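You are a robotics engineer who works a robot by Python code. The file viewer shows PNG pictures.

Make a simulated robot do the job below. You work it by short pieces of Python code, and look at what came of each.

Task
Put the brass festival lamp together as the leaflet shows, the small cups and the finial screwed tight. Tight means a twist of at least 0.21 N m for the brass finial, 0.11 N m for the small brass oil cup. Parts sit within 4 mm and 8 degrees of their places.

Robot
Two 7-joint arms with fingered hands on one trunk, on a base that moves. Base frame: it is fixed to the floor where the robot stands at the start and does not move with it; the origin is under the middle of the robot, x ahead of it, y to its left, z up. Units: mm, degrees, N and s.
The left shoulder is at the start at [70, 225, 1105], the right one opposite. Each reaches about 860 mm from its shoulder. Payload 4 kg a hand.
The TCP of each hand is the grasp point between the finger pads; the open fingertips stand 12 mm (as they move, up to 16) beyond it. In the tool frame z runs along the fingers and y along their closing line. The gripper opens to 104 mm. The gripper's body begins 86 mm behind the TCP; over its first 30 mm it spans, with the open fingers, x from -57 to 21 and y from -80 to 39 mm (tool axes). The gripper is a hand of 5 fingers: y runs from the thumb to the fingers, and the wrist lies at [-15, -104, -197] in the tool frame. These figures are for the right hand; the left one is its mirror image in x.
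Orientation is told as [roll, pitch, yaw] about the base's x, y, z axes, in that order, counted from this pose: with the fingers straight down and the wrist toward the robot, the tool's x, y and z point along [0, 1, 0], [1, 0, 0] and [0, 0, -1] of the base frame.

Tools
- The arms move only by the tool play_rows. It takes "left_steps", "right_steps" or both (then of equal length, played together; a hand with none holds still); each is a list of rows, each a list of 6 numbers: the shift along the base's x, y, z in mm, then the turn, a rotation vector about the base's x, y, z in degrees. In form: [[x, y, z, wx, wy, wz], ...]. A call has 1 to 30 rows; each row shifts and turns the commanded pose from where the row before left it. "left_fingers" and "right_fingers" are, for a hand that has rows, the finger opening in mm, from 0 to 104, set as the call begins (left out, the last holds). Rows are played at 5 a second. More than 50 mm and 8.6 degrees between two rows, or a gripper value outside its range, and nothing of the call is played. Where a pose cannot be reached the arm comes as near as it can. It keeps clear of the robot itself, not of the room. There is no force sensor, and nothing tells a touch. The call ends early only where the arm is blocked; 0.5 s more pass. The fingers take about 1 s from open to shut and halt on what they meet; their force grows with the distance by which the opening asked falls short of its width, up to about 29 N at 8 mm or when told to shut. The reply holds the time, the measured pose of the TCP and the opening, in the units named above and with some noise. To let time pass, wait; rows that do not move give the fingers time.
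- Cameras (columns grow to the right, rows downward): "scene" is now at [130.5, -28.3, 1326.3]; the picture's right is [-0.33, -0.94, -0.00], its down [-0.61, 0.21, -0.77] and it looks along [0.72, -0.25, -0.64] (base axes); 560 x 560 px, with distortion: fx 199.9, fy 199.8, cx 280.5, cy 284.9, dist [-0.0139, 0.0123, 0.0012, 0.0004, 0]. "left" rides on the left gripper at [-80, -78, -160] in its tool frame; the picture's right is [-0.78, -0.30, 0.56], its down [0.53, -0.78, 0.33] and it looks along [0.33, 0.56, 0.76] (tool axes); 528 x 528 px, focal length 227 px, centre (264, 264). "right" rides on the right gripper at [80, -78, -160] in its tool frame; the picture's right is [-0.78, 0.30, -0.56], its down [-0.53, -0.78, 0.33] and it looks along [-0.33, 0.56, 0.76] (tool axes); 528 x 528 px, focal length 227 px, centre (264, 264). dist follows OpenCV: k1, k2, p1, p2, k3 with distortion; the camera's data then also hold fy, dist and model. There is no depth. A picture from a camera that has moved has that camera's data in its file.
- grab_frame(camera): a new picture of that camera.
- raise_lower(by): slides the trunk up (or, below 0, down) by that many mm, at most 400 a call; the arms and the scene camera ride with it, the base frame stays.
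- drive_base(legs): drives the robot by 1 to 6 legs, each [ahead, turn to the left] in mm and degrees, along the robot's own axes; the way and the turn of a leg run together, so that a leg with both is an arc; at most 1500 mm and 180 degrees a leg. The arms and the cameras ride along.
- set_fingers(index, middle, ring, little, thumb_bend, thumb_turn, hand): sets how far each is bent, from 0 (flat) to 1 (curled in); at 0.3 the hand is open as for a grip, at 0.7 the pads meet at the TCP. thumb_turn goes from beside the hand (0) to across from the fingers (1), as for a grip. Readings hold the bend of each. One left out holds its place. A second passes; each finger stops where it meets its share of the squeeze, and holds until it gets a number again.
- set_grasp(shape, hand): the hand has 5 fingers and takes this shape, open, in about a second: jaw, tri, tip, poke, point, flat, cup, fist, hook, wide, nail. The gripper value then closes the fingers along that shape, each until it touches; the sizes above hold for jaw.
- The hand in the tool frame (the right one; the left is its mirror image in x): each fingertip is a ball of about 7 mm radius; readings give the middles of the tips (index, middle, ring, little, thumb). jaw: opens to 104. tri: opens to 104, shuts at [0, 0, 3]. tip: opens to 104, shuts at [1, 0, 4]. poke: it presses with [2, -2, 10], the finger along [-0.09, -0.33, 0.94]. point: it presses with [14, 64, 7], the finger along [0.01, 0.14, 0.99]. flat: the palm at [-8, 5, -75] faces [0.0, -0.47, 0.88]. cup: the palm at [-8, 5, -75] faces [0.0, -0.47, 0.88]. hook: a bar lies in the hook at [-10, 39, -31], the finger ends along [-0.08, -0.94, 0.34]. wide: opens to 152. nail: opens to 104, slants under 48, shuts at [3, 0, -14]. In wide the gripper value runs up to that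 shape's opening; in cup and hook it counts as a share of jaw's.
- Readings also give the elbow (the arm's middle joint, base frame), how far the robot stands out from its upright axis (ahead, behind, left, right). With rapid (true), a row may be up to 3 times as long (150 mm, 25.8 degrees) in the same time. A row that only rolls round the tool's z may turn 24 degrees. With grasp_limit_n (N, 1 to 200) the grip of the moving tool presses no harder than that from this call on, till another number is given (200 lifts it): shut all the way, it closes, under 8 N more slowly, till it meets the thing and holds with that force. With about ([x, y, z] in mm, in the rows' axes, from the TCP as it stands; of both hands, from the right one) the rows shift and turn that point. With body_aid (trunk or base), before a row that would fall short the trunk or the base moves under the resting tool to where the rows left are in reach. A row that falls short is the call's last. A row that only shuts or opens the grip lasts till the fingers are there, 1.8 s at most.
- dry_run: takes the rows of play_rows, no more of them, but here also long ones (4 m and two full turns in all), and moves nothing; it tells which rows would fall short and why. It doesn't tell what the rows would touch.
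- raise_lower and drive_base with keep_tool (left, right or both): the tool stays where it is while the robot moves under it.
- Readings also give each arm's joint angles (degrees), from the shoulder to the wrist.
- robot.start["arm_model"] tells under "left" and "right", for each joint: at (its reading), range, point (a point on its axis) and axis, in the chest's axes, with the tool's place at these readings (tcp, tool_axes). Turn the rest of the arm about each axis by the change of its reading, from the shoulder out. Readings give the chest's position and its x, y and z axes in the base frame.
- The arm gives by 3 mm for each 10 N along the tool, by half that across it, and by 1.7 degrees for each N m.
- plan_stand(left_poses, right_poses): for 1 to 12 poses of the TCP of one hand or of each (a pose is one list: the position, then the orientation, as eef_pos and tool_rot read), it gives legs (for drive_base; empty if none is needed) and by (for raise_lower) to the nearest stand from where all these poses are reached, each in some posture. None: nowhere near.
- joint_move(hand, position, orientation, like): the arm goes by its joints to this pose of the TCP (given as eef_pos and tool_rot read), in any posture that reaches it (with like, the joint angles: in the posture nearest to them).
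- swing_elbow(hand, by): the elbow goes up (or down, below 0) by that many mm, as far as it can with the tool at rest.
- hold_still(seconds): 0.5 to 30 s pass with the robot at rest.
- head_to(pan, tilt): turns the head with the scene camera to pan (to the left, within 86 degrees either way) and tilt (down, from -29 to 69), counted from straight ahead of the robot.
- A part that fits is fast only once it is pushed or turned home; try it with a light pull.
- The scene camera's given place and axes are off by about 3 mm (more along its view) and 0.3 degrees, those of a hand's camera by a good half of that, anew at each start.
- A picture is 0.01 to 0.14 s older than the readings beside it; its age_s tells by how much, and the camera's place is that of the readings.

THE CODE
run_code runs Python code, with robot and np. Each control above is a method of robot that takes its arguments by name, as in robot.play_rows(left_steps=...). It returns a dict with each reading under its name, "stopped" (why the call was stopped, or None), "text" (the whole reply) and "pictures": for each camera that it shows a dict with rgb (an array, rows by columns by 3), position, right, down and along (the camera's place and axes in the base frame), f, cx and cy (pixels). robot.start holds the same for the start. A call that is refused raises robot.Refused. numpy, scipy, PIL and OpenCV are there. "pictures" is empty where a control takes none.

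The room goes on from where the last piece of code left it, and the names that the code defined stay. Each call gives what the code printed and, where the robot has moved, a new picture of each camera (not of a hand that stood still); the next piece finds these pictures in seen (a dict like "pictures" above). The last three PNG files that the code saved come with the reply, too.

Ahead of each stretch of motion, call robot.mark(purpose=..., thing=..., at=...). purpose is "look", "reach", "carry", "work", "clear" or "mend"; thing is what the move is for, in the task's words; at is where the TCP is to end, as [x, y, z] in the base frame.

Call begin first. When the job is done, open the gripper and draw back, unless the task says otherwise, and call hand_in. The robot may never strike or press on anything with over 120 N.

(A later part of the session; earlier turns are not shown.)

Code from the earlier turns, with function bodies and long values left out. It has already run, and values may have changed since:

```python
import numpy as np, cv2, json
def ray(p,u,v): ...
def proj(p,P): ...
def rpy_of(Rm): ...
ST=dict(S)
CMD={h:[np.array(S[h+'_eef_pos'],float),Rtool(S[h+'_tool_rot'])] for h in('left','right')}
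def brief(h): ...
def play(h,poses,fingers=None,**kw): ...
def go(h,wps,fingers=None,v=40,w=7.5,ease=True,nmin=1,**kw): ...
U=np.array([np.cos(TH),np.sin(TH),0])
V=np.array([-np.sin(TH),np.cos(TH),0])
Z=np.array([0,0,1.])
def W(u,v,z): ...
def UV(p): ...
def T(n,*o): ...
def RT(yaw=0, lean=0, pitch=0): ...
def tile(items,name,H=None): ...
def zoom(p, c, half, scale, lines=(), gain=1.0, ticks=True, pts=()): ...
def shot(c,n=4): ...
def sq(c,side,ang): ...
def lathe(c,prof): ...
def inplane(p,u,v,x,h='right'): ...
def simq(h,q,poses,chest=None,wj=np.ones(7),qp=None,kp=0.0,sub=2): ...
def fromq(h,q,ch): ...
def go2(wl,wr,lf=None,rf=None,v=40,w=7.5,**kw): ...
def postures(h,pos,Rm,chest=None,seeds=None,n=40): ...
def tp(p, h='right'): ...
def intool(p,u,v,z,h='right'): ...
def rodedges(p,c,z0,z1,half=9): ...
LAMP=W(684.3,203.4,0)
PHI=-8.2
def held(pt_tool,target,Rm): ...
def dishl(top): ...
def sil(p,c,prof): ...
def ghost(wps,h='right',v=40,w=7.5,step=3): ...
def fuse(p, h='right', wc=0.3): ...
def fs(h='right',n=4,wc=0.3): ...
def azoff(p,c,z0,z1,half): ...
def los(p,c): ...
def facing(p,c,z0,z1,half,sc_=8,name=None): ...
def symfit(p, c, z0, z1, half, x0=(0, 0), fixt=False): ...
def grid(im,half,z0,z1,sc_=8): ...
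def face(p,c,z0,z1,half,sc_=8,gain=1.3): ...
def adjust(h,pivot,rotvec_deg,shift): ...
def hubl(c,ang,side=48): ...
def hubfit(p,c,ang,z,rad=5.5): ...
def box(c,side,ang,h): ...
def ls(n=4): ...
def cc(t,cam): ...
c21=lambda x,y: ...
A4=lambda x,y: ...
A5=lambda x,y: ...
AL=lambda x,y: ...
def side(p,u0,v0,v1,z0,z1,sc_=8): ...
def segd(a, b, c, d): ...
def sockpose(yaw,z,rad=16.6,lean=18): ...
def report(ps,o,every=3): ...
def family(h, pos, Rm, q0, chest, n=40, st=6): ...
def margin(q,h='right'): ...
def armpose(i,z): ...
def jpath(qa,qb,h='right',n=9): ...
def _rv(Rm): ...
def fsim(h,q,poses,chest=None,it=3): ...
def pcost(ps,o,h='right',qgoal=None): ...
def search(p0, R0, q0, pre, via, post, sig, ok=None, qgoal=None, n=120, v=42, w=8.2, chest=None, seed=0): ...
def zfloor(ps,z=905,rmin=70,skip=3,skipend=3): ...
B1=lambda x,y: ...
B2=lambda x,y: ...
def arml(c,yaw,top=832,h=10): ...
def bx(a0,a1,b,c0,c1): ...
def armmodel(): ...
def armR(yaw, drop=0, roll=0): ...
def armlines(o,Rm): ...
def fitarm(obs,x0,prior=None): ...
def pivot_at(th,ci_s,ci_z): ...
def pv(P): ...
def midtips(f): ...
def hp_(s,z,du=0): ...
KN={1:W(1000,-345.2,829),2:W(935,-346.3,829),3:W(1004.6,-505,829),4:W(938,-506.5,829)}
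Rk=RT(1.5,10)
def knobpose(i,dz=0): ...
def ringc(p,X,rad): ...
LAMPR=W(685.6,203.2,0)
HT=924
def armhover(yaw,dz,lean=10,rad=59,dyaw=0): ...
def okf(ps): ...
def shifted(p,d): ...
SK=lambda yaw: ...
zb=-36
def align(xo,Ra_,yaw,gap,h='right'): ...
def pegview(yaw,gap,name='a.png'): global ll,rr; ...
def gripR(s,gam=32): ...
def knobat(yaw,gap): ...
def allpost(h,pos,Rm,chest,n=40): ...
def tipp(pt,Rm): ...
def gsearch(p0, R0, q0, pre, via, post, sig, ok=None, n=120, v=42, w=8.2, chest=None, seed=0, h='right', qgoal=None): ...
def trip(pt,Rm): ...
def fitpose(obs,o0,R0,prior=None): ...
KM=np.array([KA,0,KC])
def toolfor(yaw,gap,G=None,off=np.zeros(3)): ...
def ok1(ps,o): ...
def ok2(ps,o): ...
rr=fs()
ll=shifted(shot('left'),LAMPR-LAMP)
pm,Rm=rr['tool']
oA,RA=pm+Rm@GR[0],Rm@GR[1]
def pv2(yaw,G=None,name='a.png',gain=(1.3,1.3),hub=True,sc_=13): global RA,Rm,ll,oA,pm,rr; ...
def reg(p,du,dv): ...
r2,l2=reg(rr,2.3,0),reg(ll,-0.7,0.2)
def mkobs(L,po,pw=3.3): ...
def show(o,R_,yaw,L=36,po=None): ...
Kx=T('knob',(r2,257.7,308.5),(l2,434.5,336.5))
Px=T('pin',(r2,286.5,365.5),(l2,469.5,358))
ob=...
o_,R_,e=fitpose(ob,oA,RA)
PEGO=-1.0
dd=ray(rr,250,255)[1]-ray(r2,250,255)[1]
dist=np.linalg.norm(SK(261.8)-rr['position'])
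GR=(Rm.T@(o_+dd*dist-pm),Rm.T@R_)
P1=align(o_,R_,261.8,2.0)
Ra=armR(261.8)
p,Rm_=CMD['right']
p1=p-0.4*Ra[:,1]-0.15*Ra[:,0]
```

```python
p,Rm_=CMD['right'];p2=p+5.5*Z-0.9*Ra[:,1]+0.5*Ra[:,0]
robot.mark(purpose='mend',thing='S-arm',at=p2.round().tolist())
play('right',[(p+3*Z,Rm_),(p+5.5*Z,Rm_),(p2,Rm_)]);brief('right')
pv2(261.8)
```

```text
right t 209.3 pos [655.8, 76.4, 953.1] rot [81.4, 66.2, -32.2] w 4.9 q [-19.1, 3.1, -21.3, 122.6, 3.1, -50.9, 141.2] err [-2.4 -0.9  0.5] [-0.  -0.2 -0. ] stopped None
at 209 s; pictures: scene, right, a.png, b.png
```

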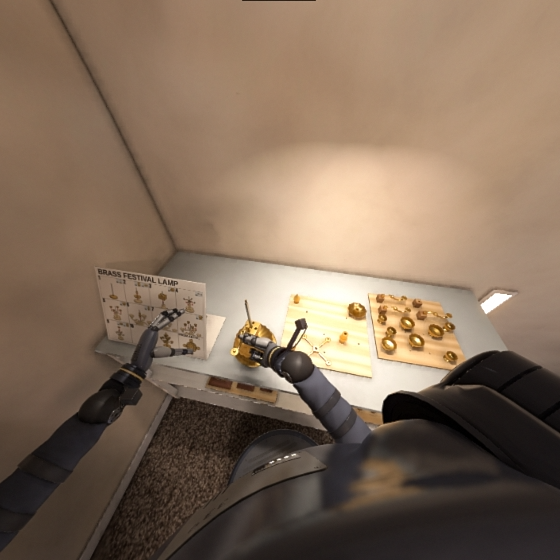

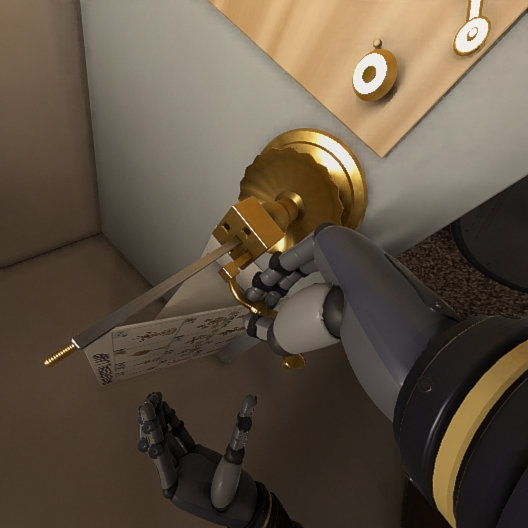

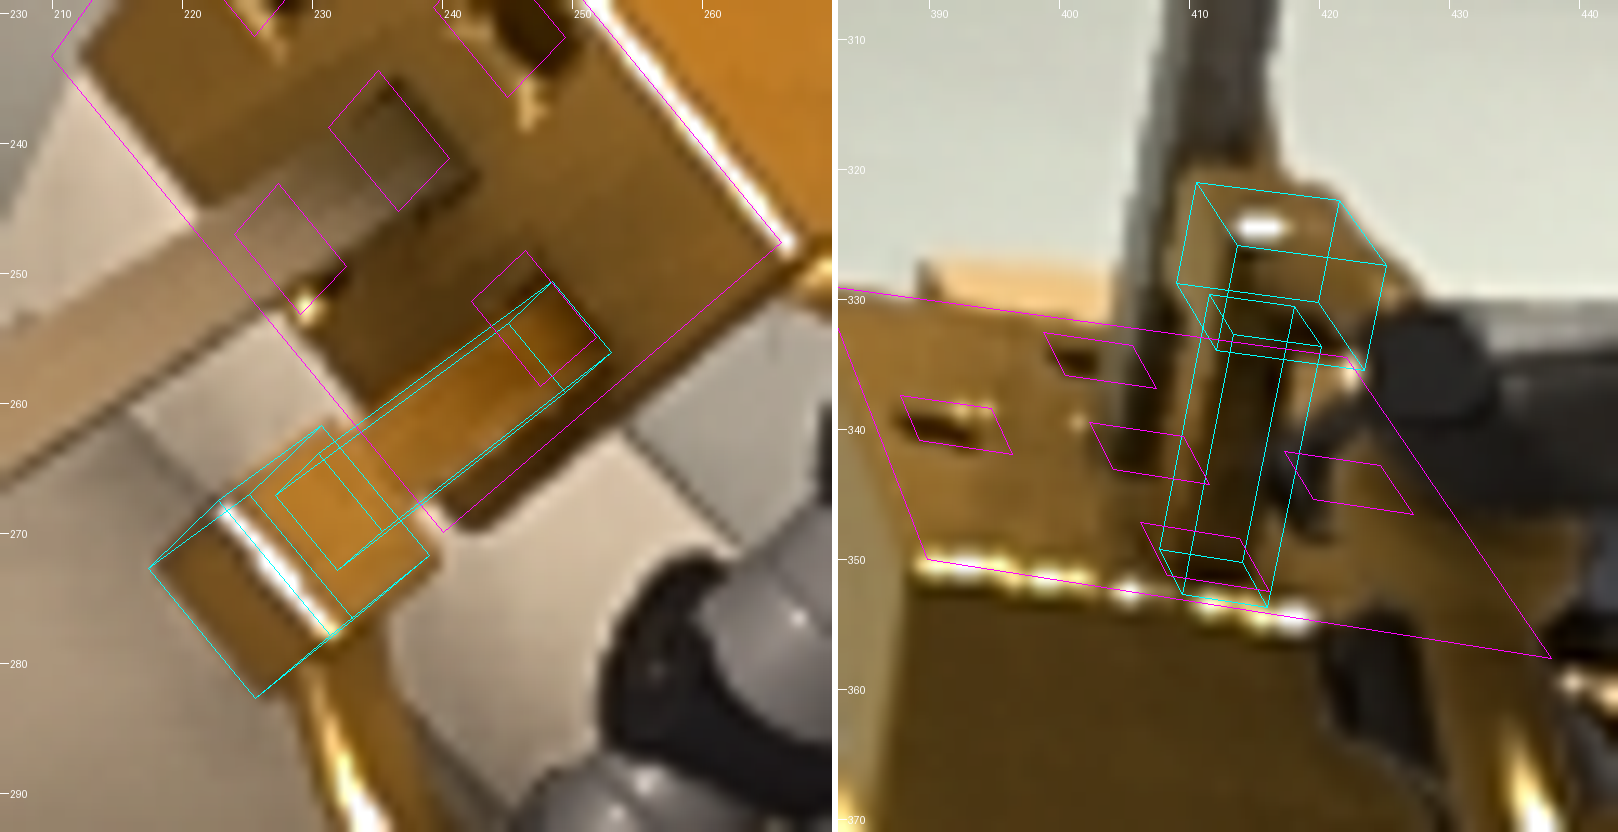

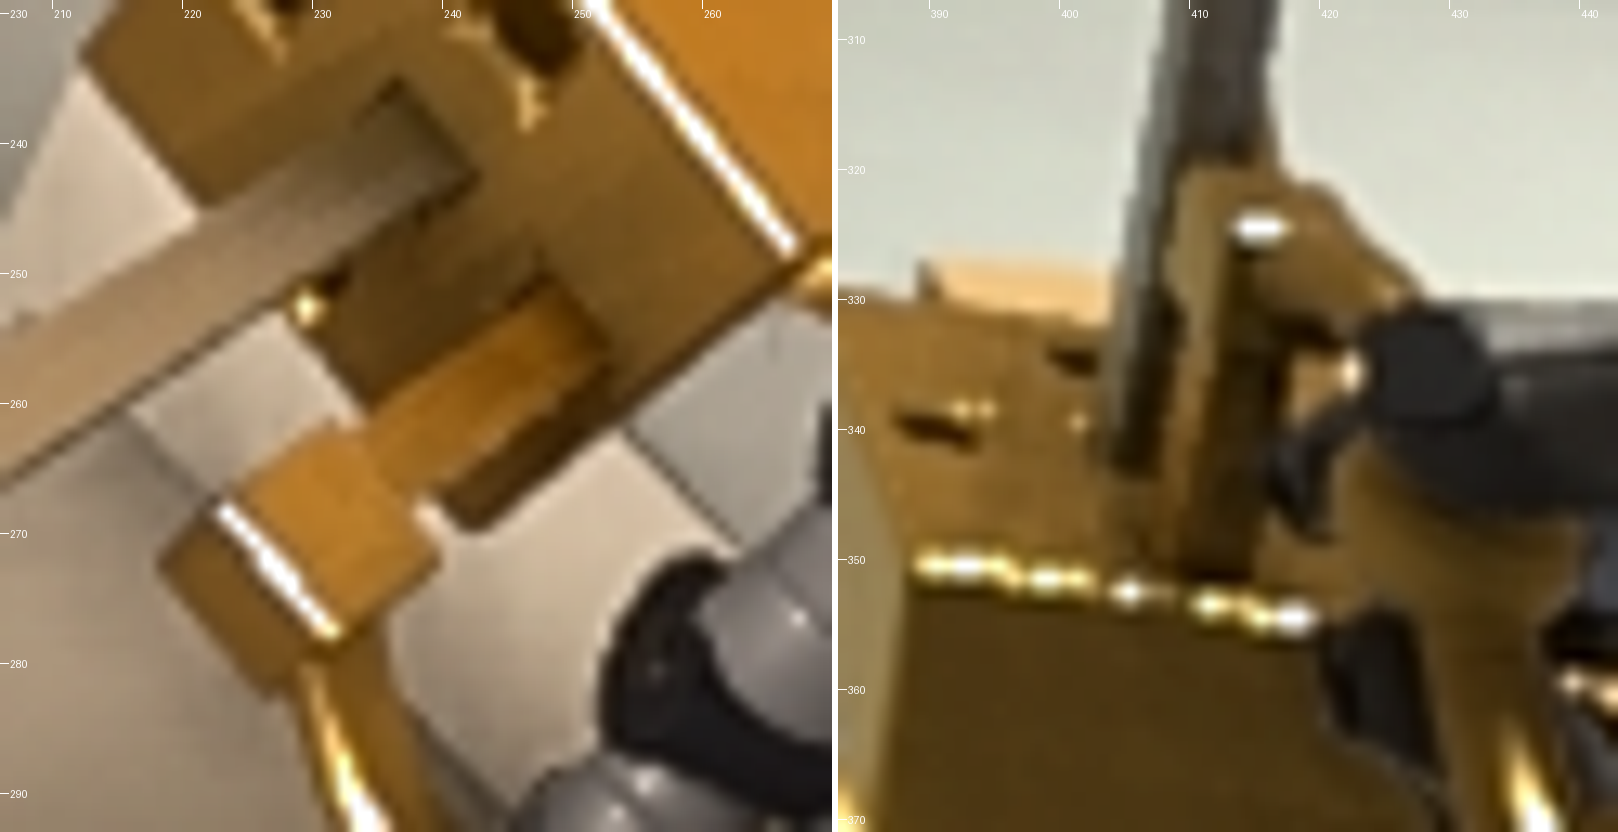

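```python
p,Rm_=CMD['right']
robot.mark(purpose='carry',thing='S-arm',at=(p-26*Z).round().tolist())
play('right',[(p-z*Z,Rm_) for z in(1,2.2,3.5,5)]);brief('right')
pv2(261.8)
```

```text
right t 210.5 pos [658.4, 76.9, 950.7] rot [81.4, 66.2, -32.1] w 5.5 q [-19.1, 3.1, -21.2, 121.8, 3.3, -50.0, 141.0] err [ 0.2 -0.4  3.1] [-0.  -0.2  0.1] stopped None
at 210 s; pictures: scene, right, a.png, b.png
```

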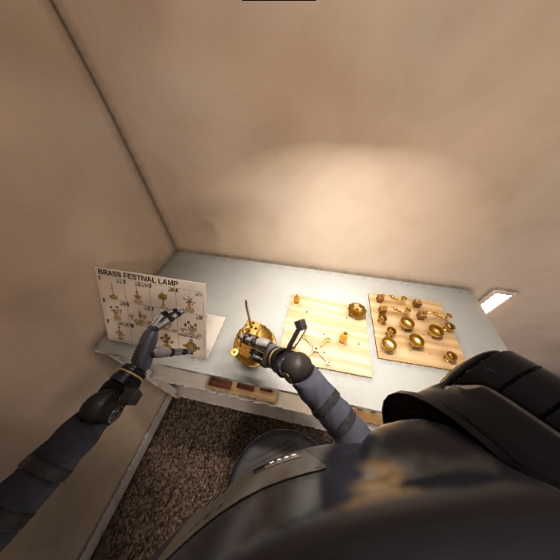

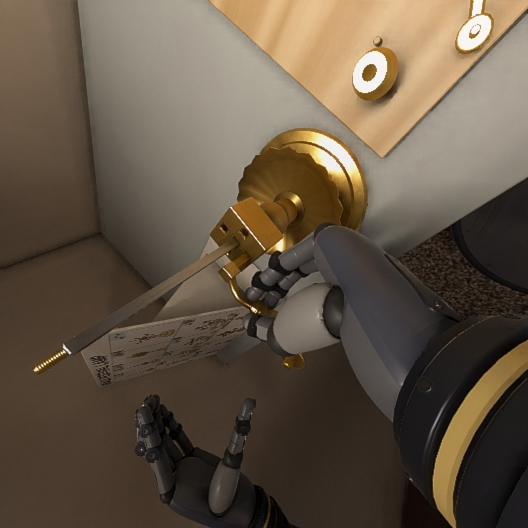

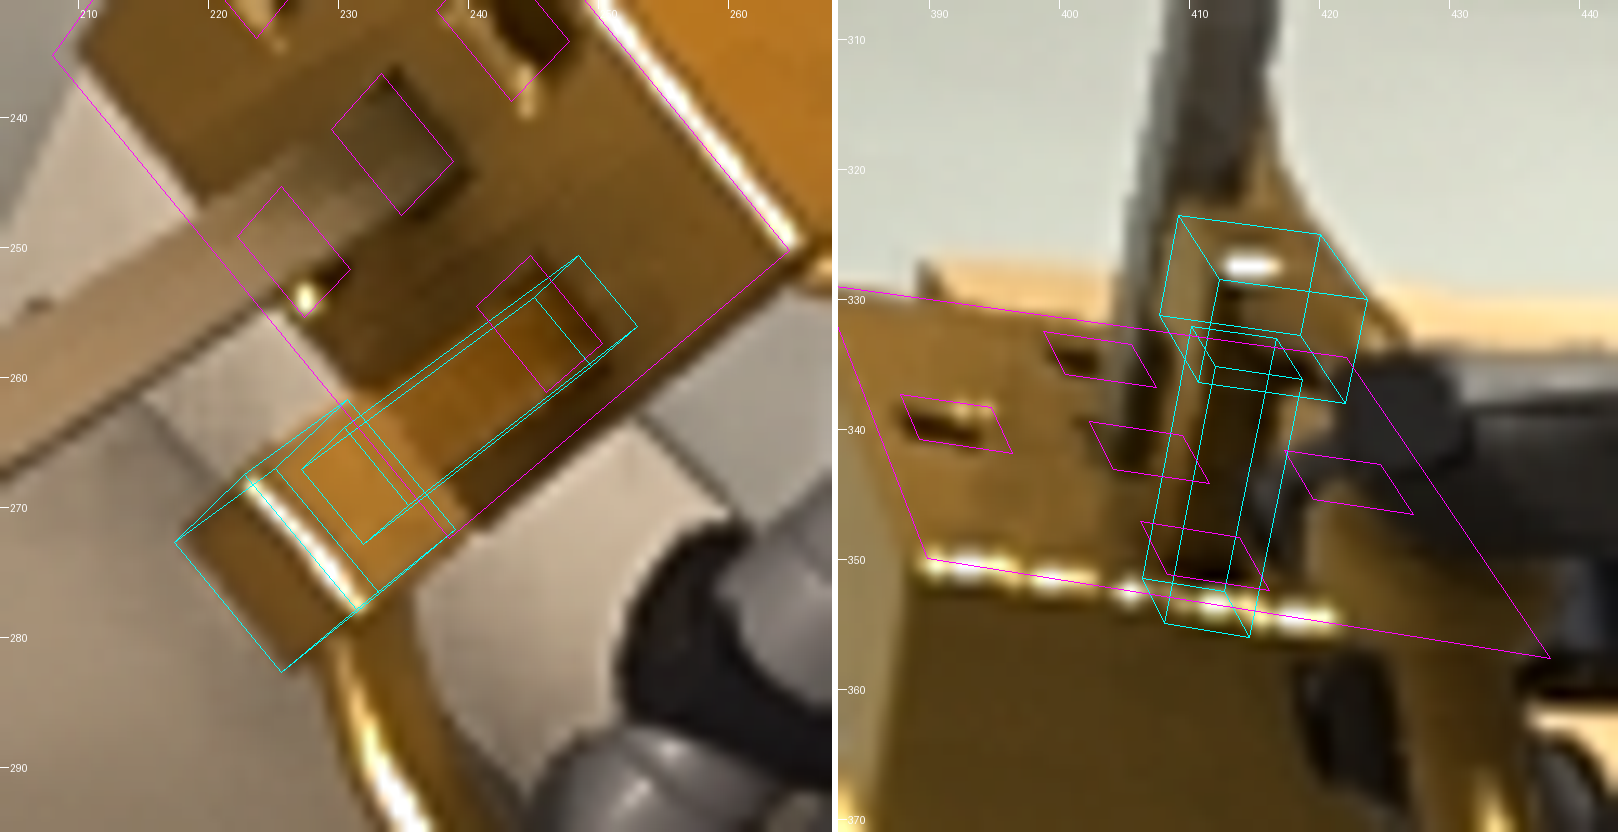

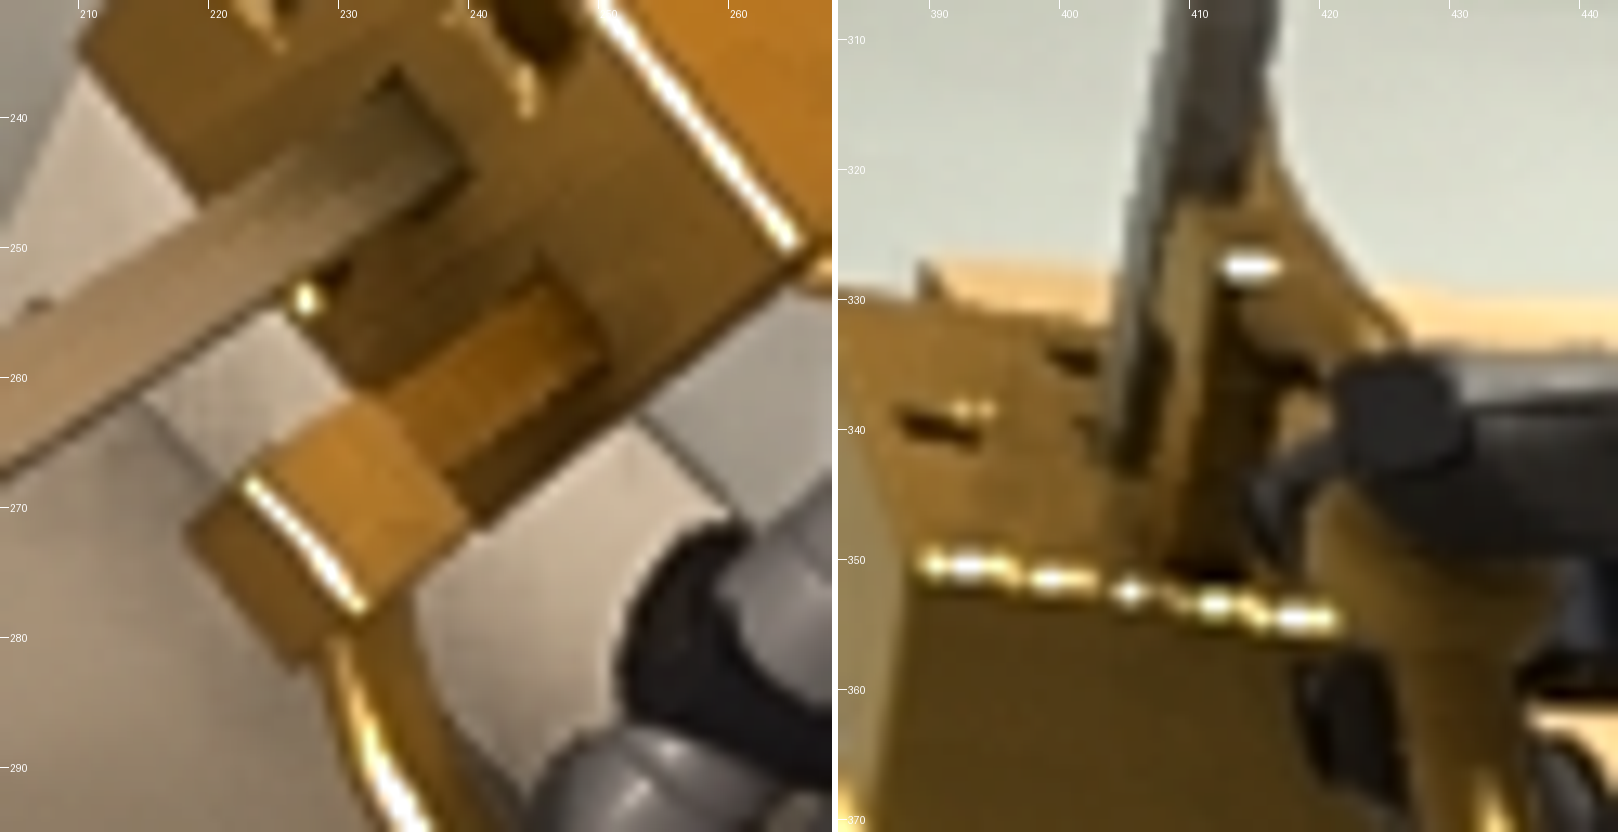

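```python
p,Rm_=CMD['right']
play('right',[(p-z*Z,Rm_) for z in(2,4,6,8)]);brief('right')
pv2(261.8)
```

```text
right t 211.5 pos [657.2, 77.5, 941.7] rot [81.4, 66.2, -32.1] w 5.7 q [-19.3, 3.2, -21.1, 120.4, 3.5, -48.5, 140.8] err [-1.   0.2  2.1] [-0.  -0.2  0.1] stopped None
at 212 s; pictures: scene, right, a.png, b.png
```

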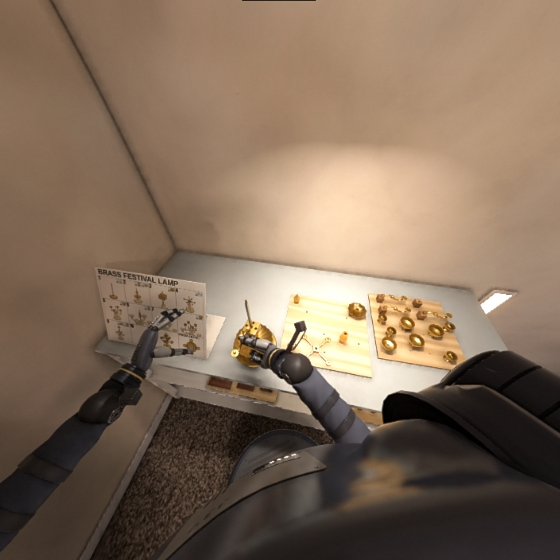

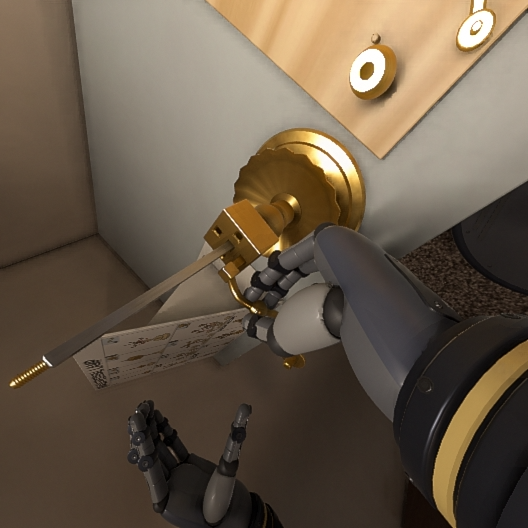

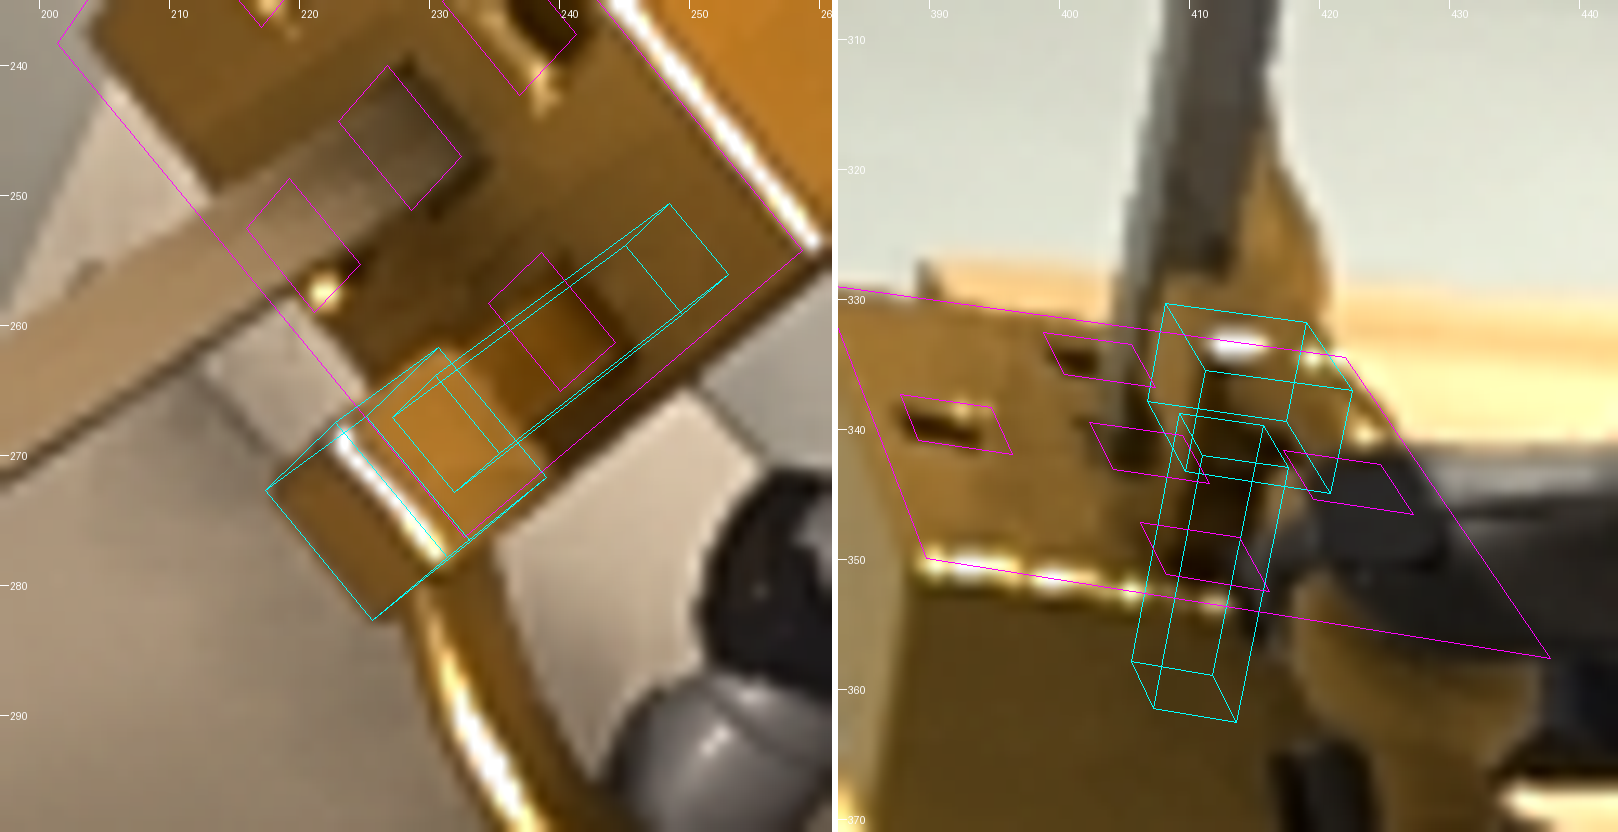

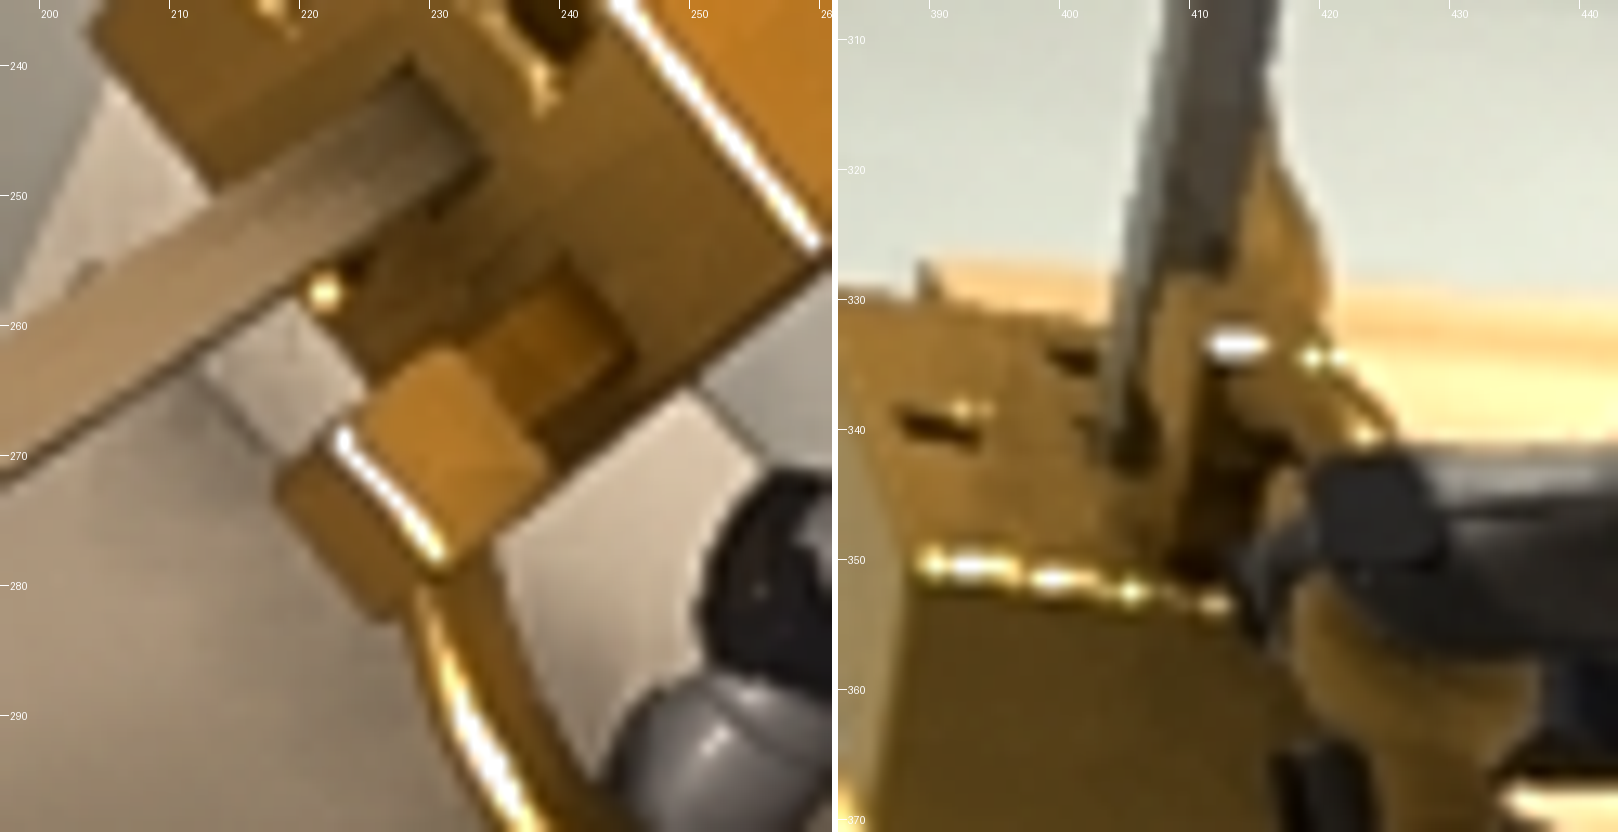

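```python
p,Rm_=CMD['right']
robot.mark(purpose='work',thing='S-arm',at=(p-15*Z).round().tolist())
play('right',[(p-z*Z,Rm_) for z in(3,6,9,12,14,15)]);brief('right')
pv2(261.8)
```

```text
right t 212.8 pos [656.8, 77.5, 928.5] rot [81.6, 66.1, -32.0] w 5.8 q [-19.6, 3.1, -21.0, 118.0, 3.7, -45.7, 140.3] err [-1.4  0.2  3.9] [-0.  -0.3 -0. ] stopped None
at 213 s; pictures: scene, right, a.png, b.png
```

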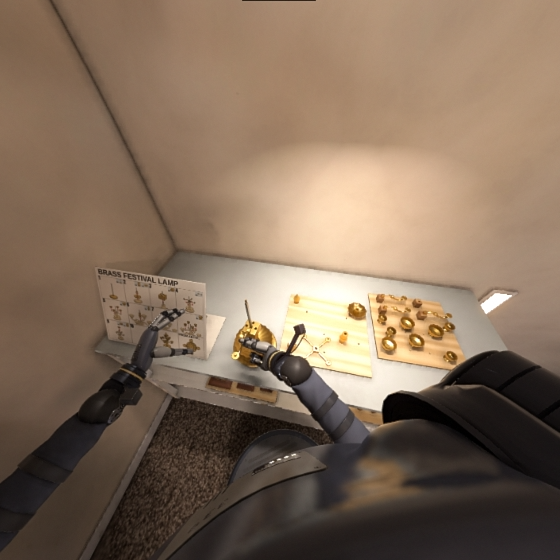

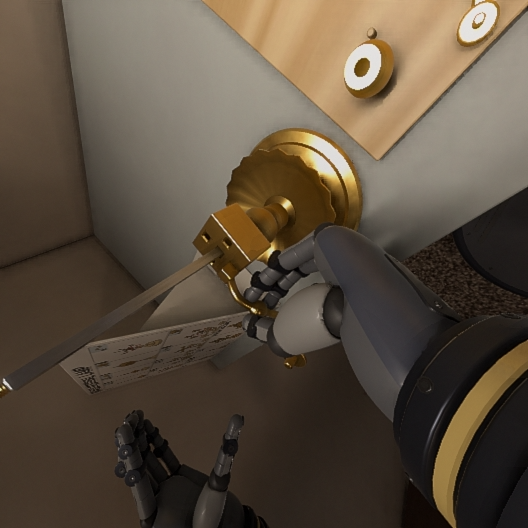

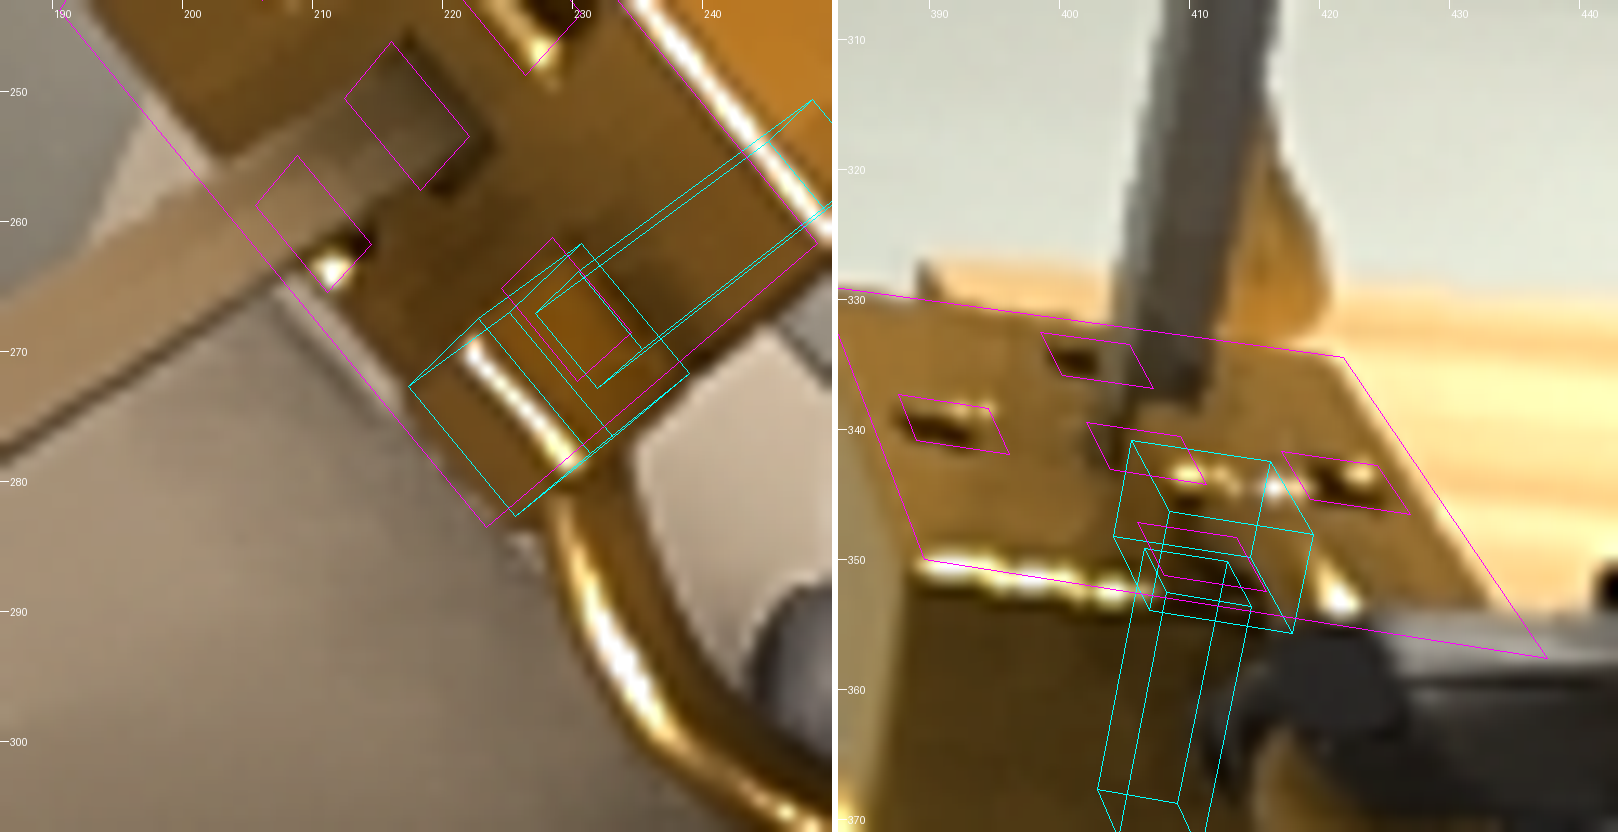

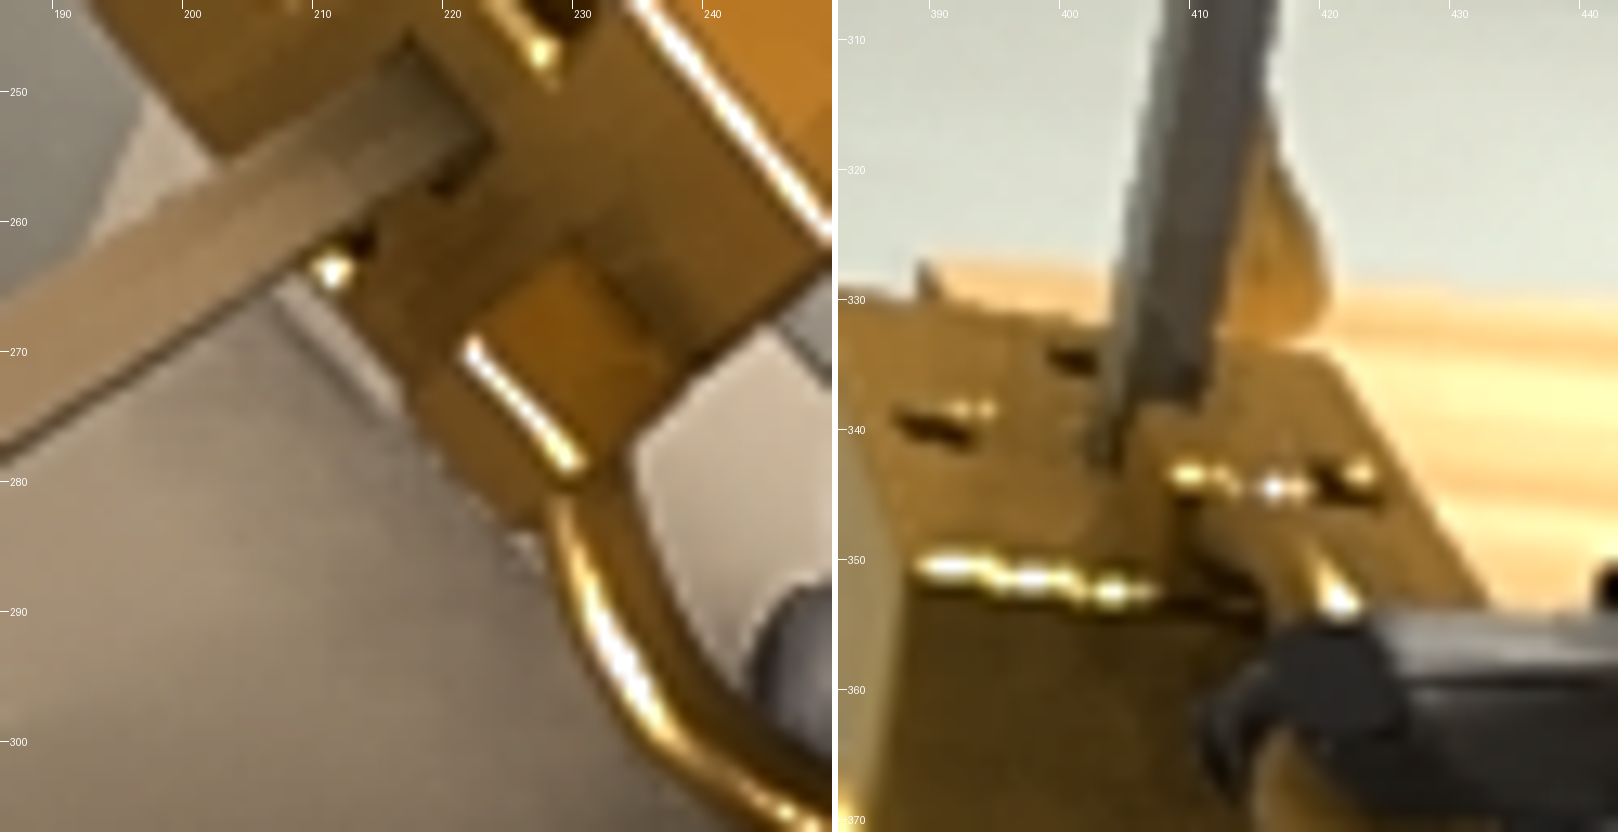

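```python
l2=reg(ll,-0.6,0.2);r2=reg(rr,1.5,-0.3)
for g in(0,-24,-26):
    og=SK(261.8)+(g-zb)*Z-Ra@np.array([PEGO,0,0]);print(g,proj(l2,og+Ra@np.array([-5.5,-5.5,0])),proj(r2,og+Ra@np.array([-5.5,5.5,0])),proj(r2,og+Ra@np.array([-5.5,5.5,-10])))
def seatl(yaw):
    Ra=armR(yaw);return armlines(SK(yaw)+10*Z-Ra@np.array([PEGO,0,0]),Ra)
sl=seatl(261.8);sl=sl[:6]+sl[12:]
tile([zoom(r2,SK(261.8)+5*Z,(25,25),16,gain=2,lines=sl),zoom(l2,SK(261.8)+5*Z,(25,25),16,gain=1.6,lines=sl)],'a.png')
```

```text
0 [409.  319.8] [198.2 282.6] [208.1 275.6]
-24 [405.6 338.1] [220.7 266.8] [228.9 261. ]
-26 [405.3 339.6] [222.4 265.6] [230.5 259.9]
at 213 s; pictures: a.png
```

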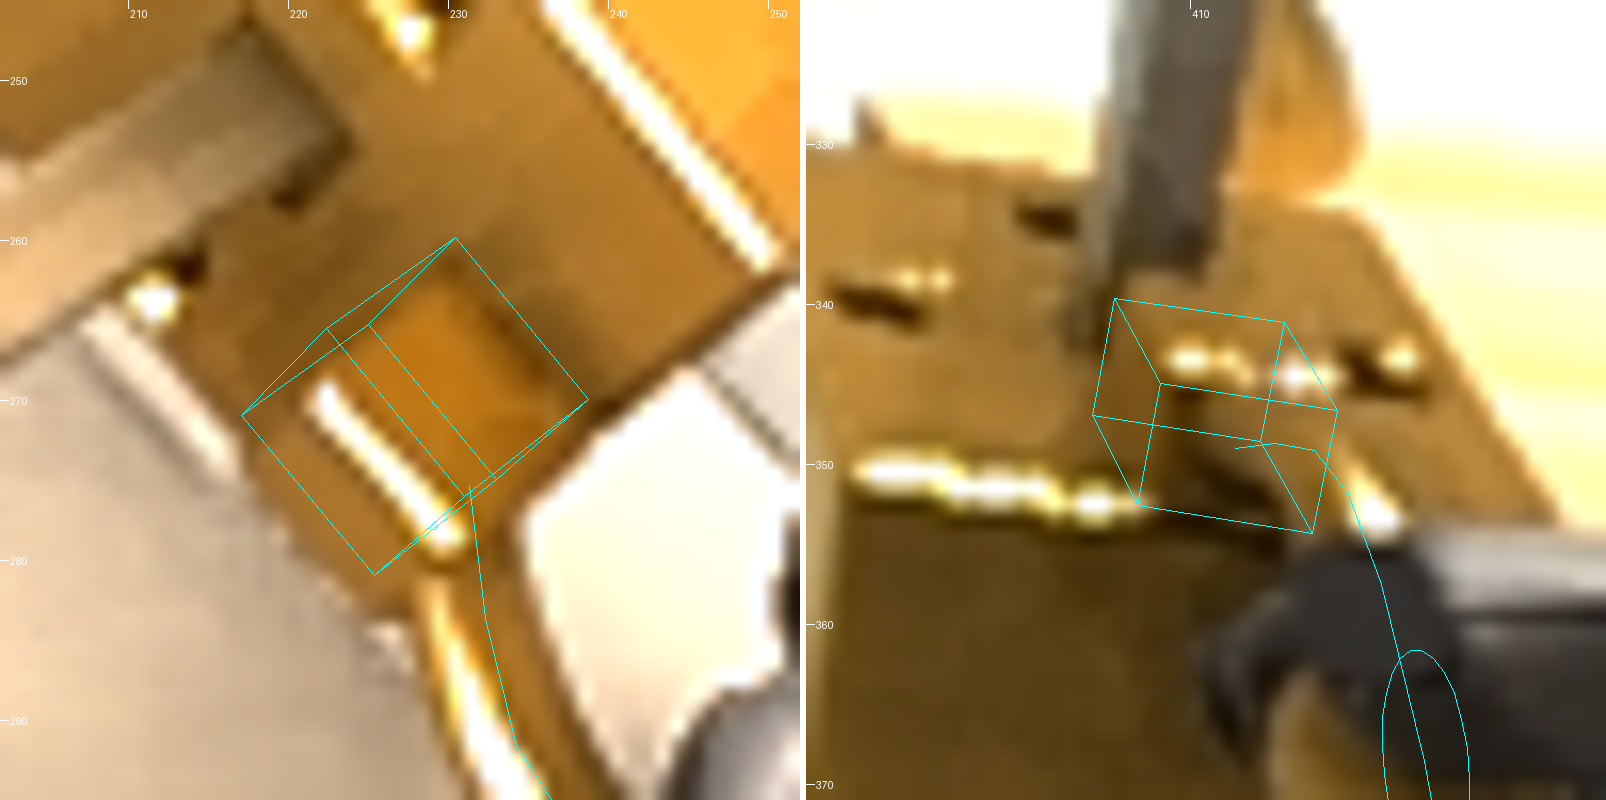

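```python
kp=pm+Rm@(GR[0]+GR[1]@KM)
P1=adjust('right',kp,-3.5*Ra[:,1],-1.0*Z)
robot.mark(purpose='work',thing='S-arm',at=P1[0].round().tolist())
go('right',[P1],w=1.2,ease=False)
def seatview(yaw,ro=(1.5,-0.3),lo=(-0.6,0.2),name='a.png'):
    global rr,ll
    rr=fs();ll=shifted(shot('left'),LAMPR-LAMP);r2,l2=reg(rr,*ro),reg(ll,*lo)
    sl=seatl(yaw);sl=sl[:6]+[(sq(LAMPR+HT*Z,48,PHI),1)]
    tile([zoom(r2,SK(yaw)+5*Z,(25,25),16,gain=2,lines=sl),zoom(l2,SK(yaw)+5*Z,(25,25),16,gain=1.6,lines=sl)],name)
seatview(261.8)
```

```text
right t 213.8 pos [657.6, 76.5, 925.5] rot [79.2, 69.7, -34.3] w 6.4 q [-18.5, 4.5, -21.0, 118.2, 6.9, -48.2, 142.5] err [-0.3 -0.9  2. ] [-0.  -0.1 -0.1] stopped None
at 214 s; pictures: scene, right, a.png
```

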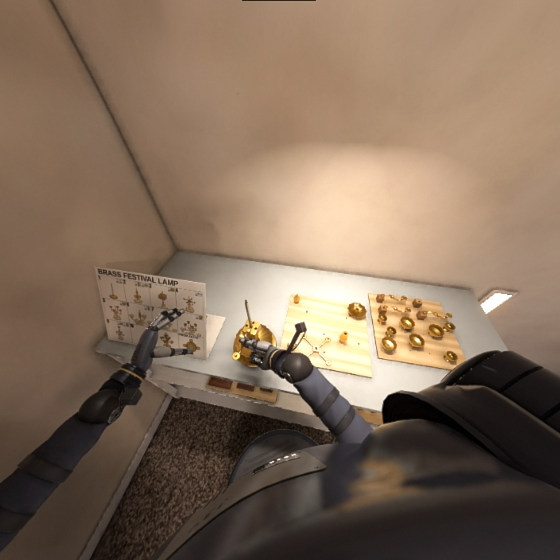

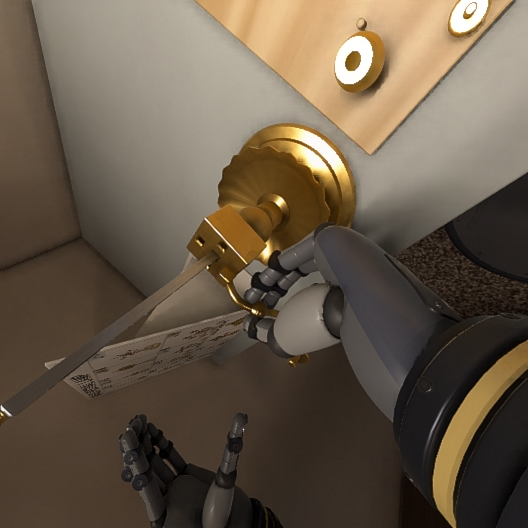

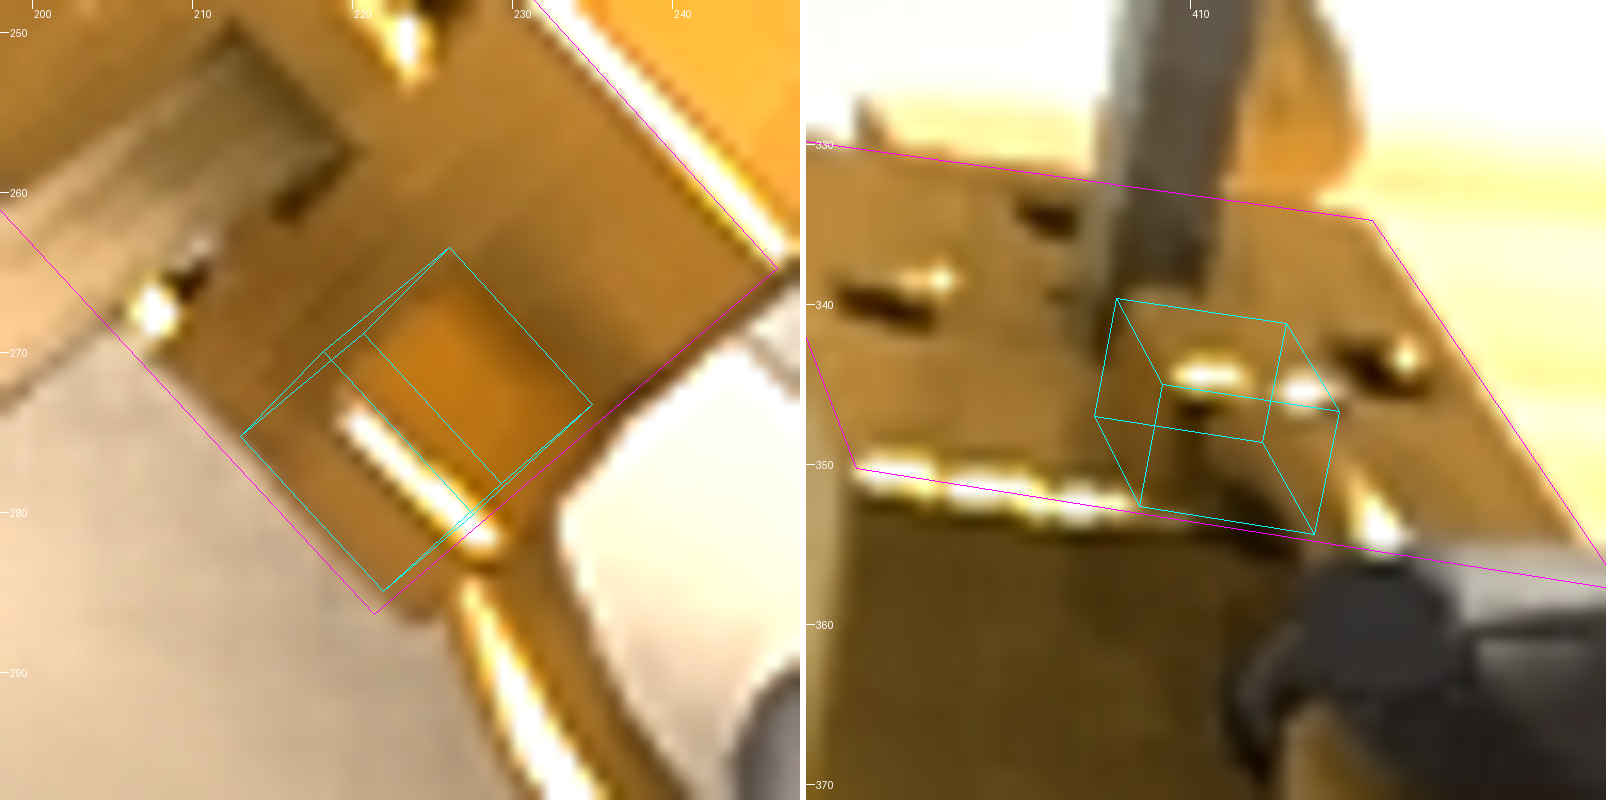

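```python
print(rpy_of(Rk),{k:UV(v) for k,v in KN.items()})
KN1=KN[1]+3*U
p,Rm_=CMD['right'];qn=np.array(ST['right_joint angles'])
out=(p-50*Rm_[:,2]+3*Z,Rm_)
hov=(KN1+45*Z-Rk@np.array([0,0,3.2]),Rk)
def ok3(ps,o):
    P=np.array([p for p,_ in ps]);return np.clip(925-P[2:-3,2],0,None).sum()*2+np.linalg.norm(np.diff(P,axis=0),axis=1).sum()*0.05
wps,ps3,o3=gsearch(p,Rm_,qn,[(*out,20)],[(W(720,20,960),RT(-5,70))],[(hov[0]+50*Z-30*U+30*V,RT(0,15)),hov],(20,10),ok3,n=80,seed=3)
report(ps3,o3,2)
```

```text
[ 10.    0.  -10.3] {1: array([1000. , -345.2,  829. ]), 2: array([ 935. , -346.3,  829. ]), 3: array([1006. , -505.5,  829. ]), 4: array([ 938. , -506.5,  829. ])}
cost 79.7 rows 24
[626. 201. 925.] yaw -22 [-20.   6. -21. 119.   8. -48. 142.] elb [ 354. -224. 1002.] fore-rod 231 cam-rod 168 e 0.0
[618. 164. 929.] yaw -22 [-25.  10. -18. 124.  11. -46. 142.] elb [ 346. -262. 1015.] fore-rod 266 cam-rod 206 e 0.0
[660. 128. 933.] yaw -16 [-19.  29. -17. 123.  27. -45. 134.] elb [ 437. -322. 1036.] fore-rod 273 cam-rod 220 e 0.0
[704.  93. 937.] yaw -9 [-12.  47. -19. 119.  44. -39. 121.] elb [ 522. -366. 1089.] fore-rod 295 cam-rod 242 e 0.0
[749.  57. 940.] yaw -2 [ -2.  61. -25. 111.  66. -34.  99.] elb [ 581. -385. 1149.] fore-rod 327 cam-rod 270 e 0.1
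[793.  22. 944.] yaw 6 [  7.  66. -29. 102.  84. -38.  69.] elb [ 608. -384. 1178.] fore-rod 365 cam-rod 299 e 0.0
[838. -14. 948.] yaw 14 [ 15.  65. -29.  92.  92. -49.  45.] elb [ 623. -372. 1180.] fore-rod 404 cam-rod 327 e 0.0
[880. -55. 950.] yaw 21 [ 21.  64. -29.  82.  93. -56.  26.] elb [ 636. -361. 1183.] fore-rod 446 cam-rod 358 e 0.0
[ 907. -131.  943.] yaw 14 [ 12.  72. -26.  82.  94. -47.  23.] elb [ 620. -394. 1217.] fore-rod 496 cam-rod 406 e 0.0
[ 934. -207.  937.] yaw 7 [  2.  79. -23.  80.  97. -36.  19.] elb [ 610. -413. 1250.] fore-rod 545 cam-rod 455 e 0.0
[ 961. -282.  930.] yaw 2 [ -7.  83. -22.  74. 103. -24.  13.] elb [ 606. -420. 1271.] fore-rod 593 cam-rod 505 e 0.0
[ 994. -337.  893.] yaw 1 [  3.  72. -20.  58.  96. -29.  -1.] elb [ 607. -401. 1210.] fore-rod 608 cam-rod 546 e 0.0
[1003. -346.  877.] yaw 2 [  9.  67. -21.  51.  94. -31.  -7.] elb [ 614. -386. 1190.] fore-rod 598 cam-rod 555 e 0.0
at 214 s; pictures: none, as the robot has not moved
```

```python
robot.mark(purpose='clear',thing='S-arm',at=out[0].round().tolist())
play('right',[(p,Rm_)],fingers=26)
go('right',[(*out,18)],fingers=30)
seatview(261.8)
zoom(ll,SK(261.8)-45*U,(75,60),8,gain=1.4,lines=seatl(261.8)).save('b.png')
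```

```text
right t 216.5 pos [636.3, 31.4, 931.7] rot [79.0, 69.7, -34.6] w 27.9 q [-25.7, 10.1, -17.9, 125.0, 11.1, -46.5, 141.6] err [-1.3 -0.4  2. ] [-0.1 -0.  -0.2] stopped None
at 216 s; pictures: scene, right, a.png, b.png
```

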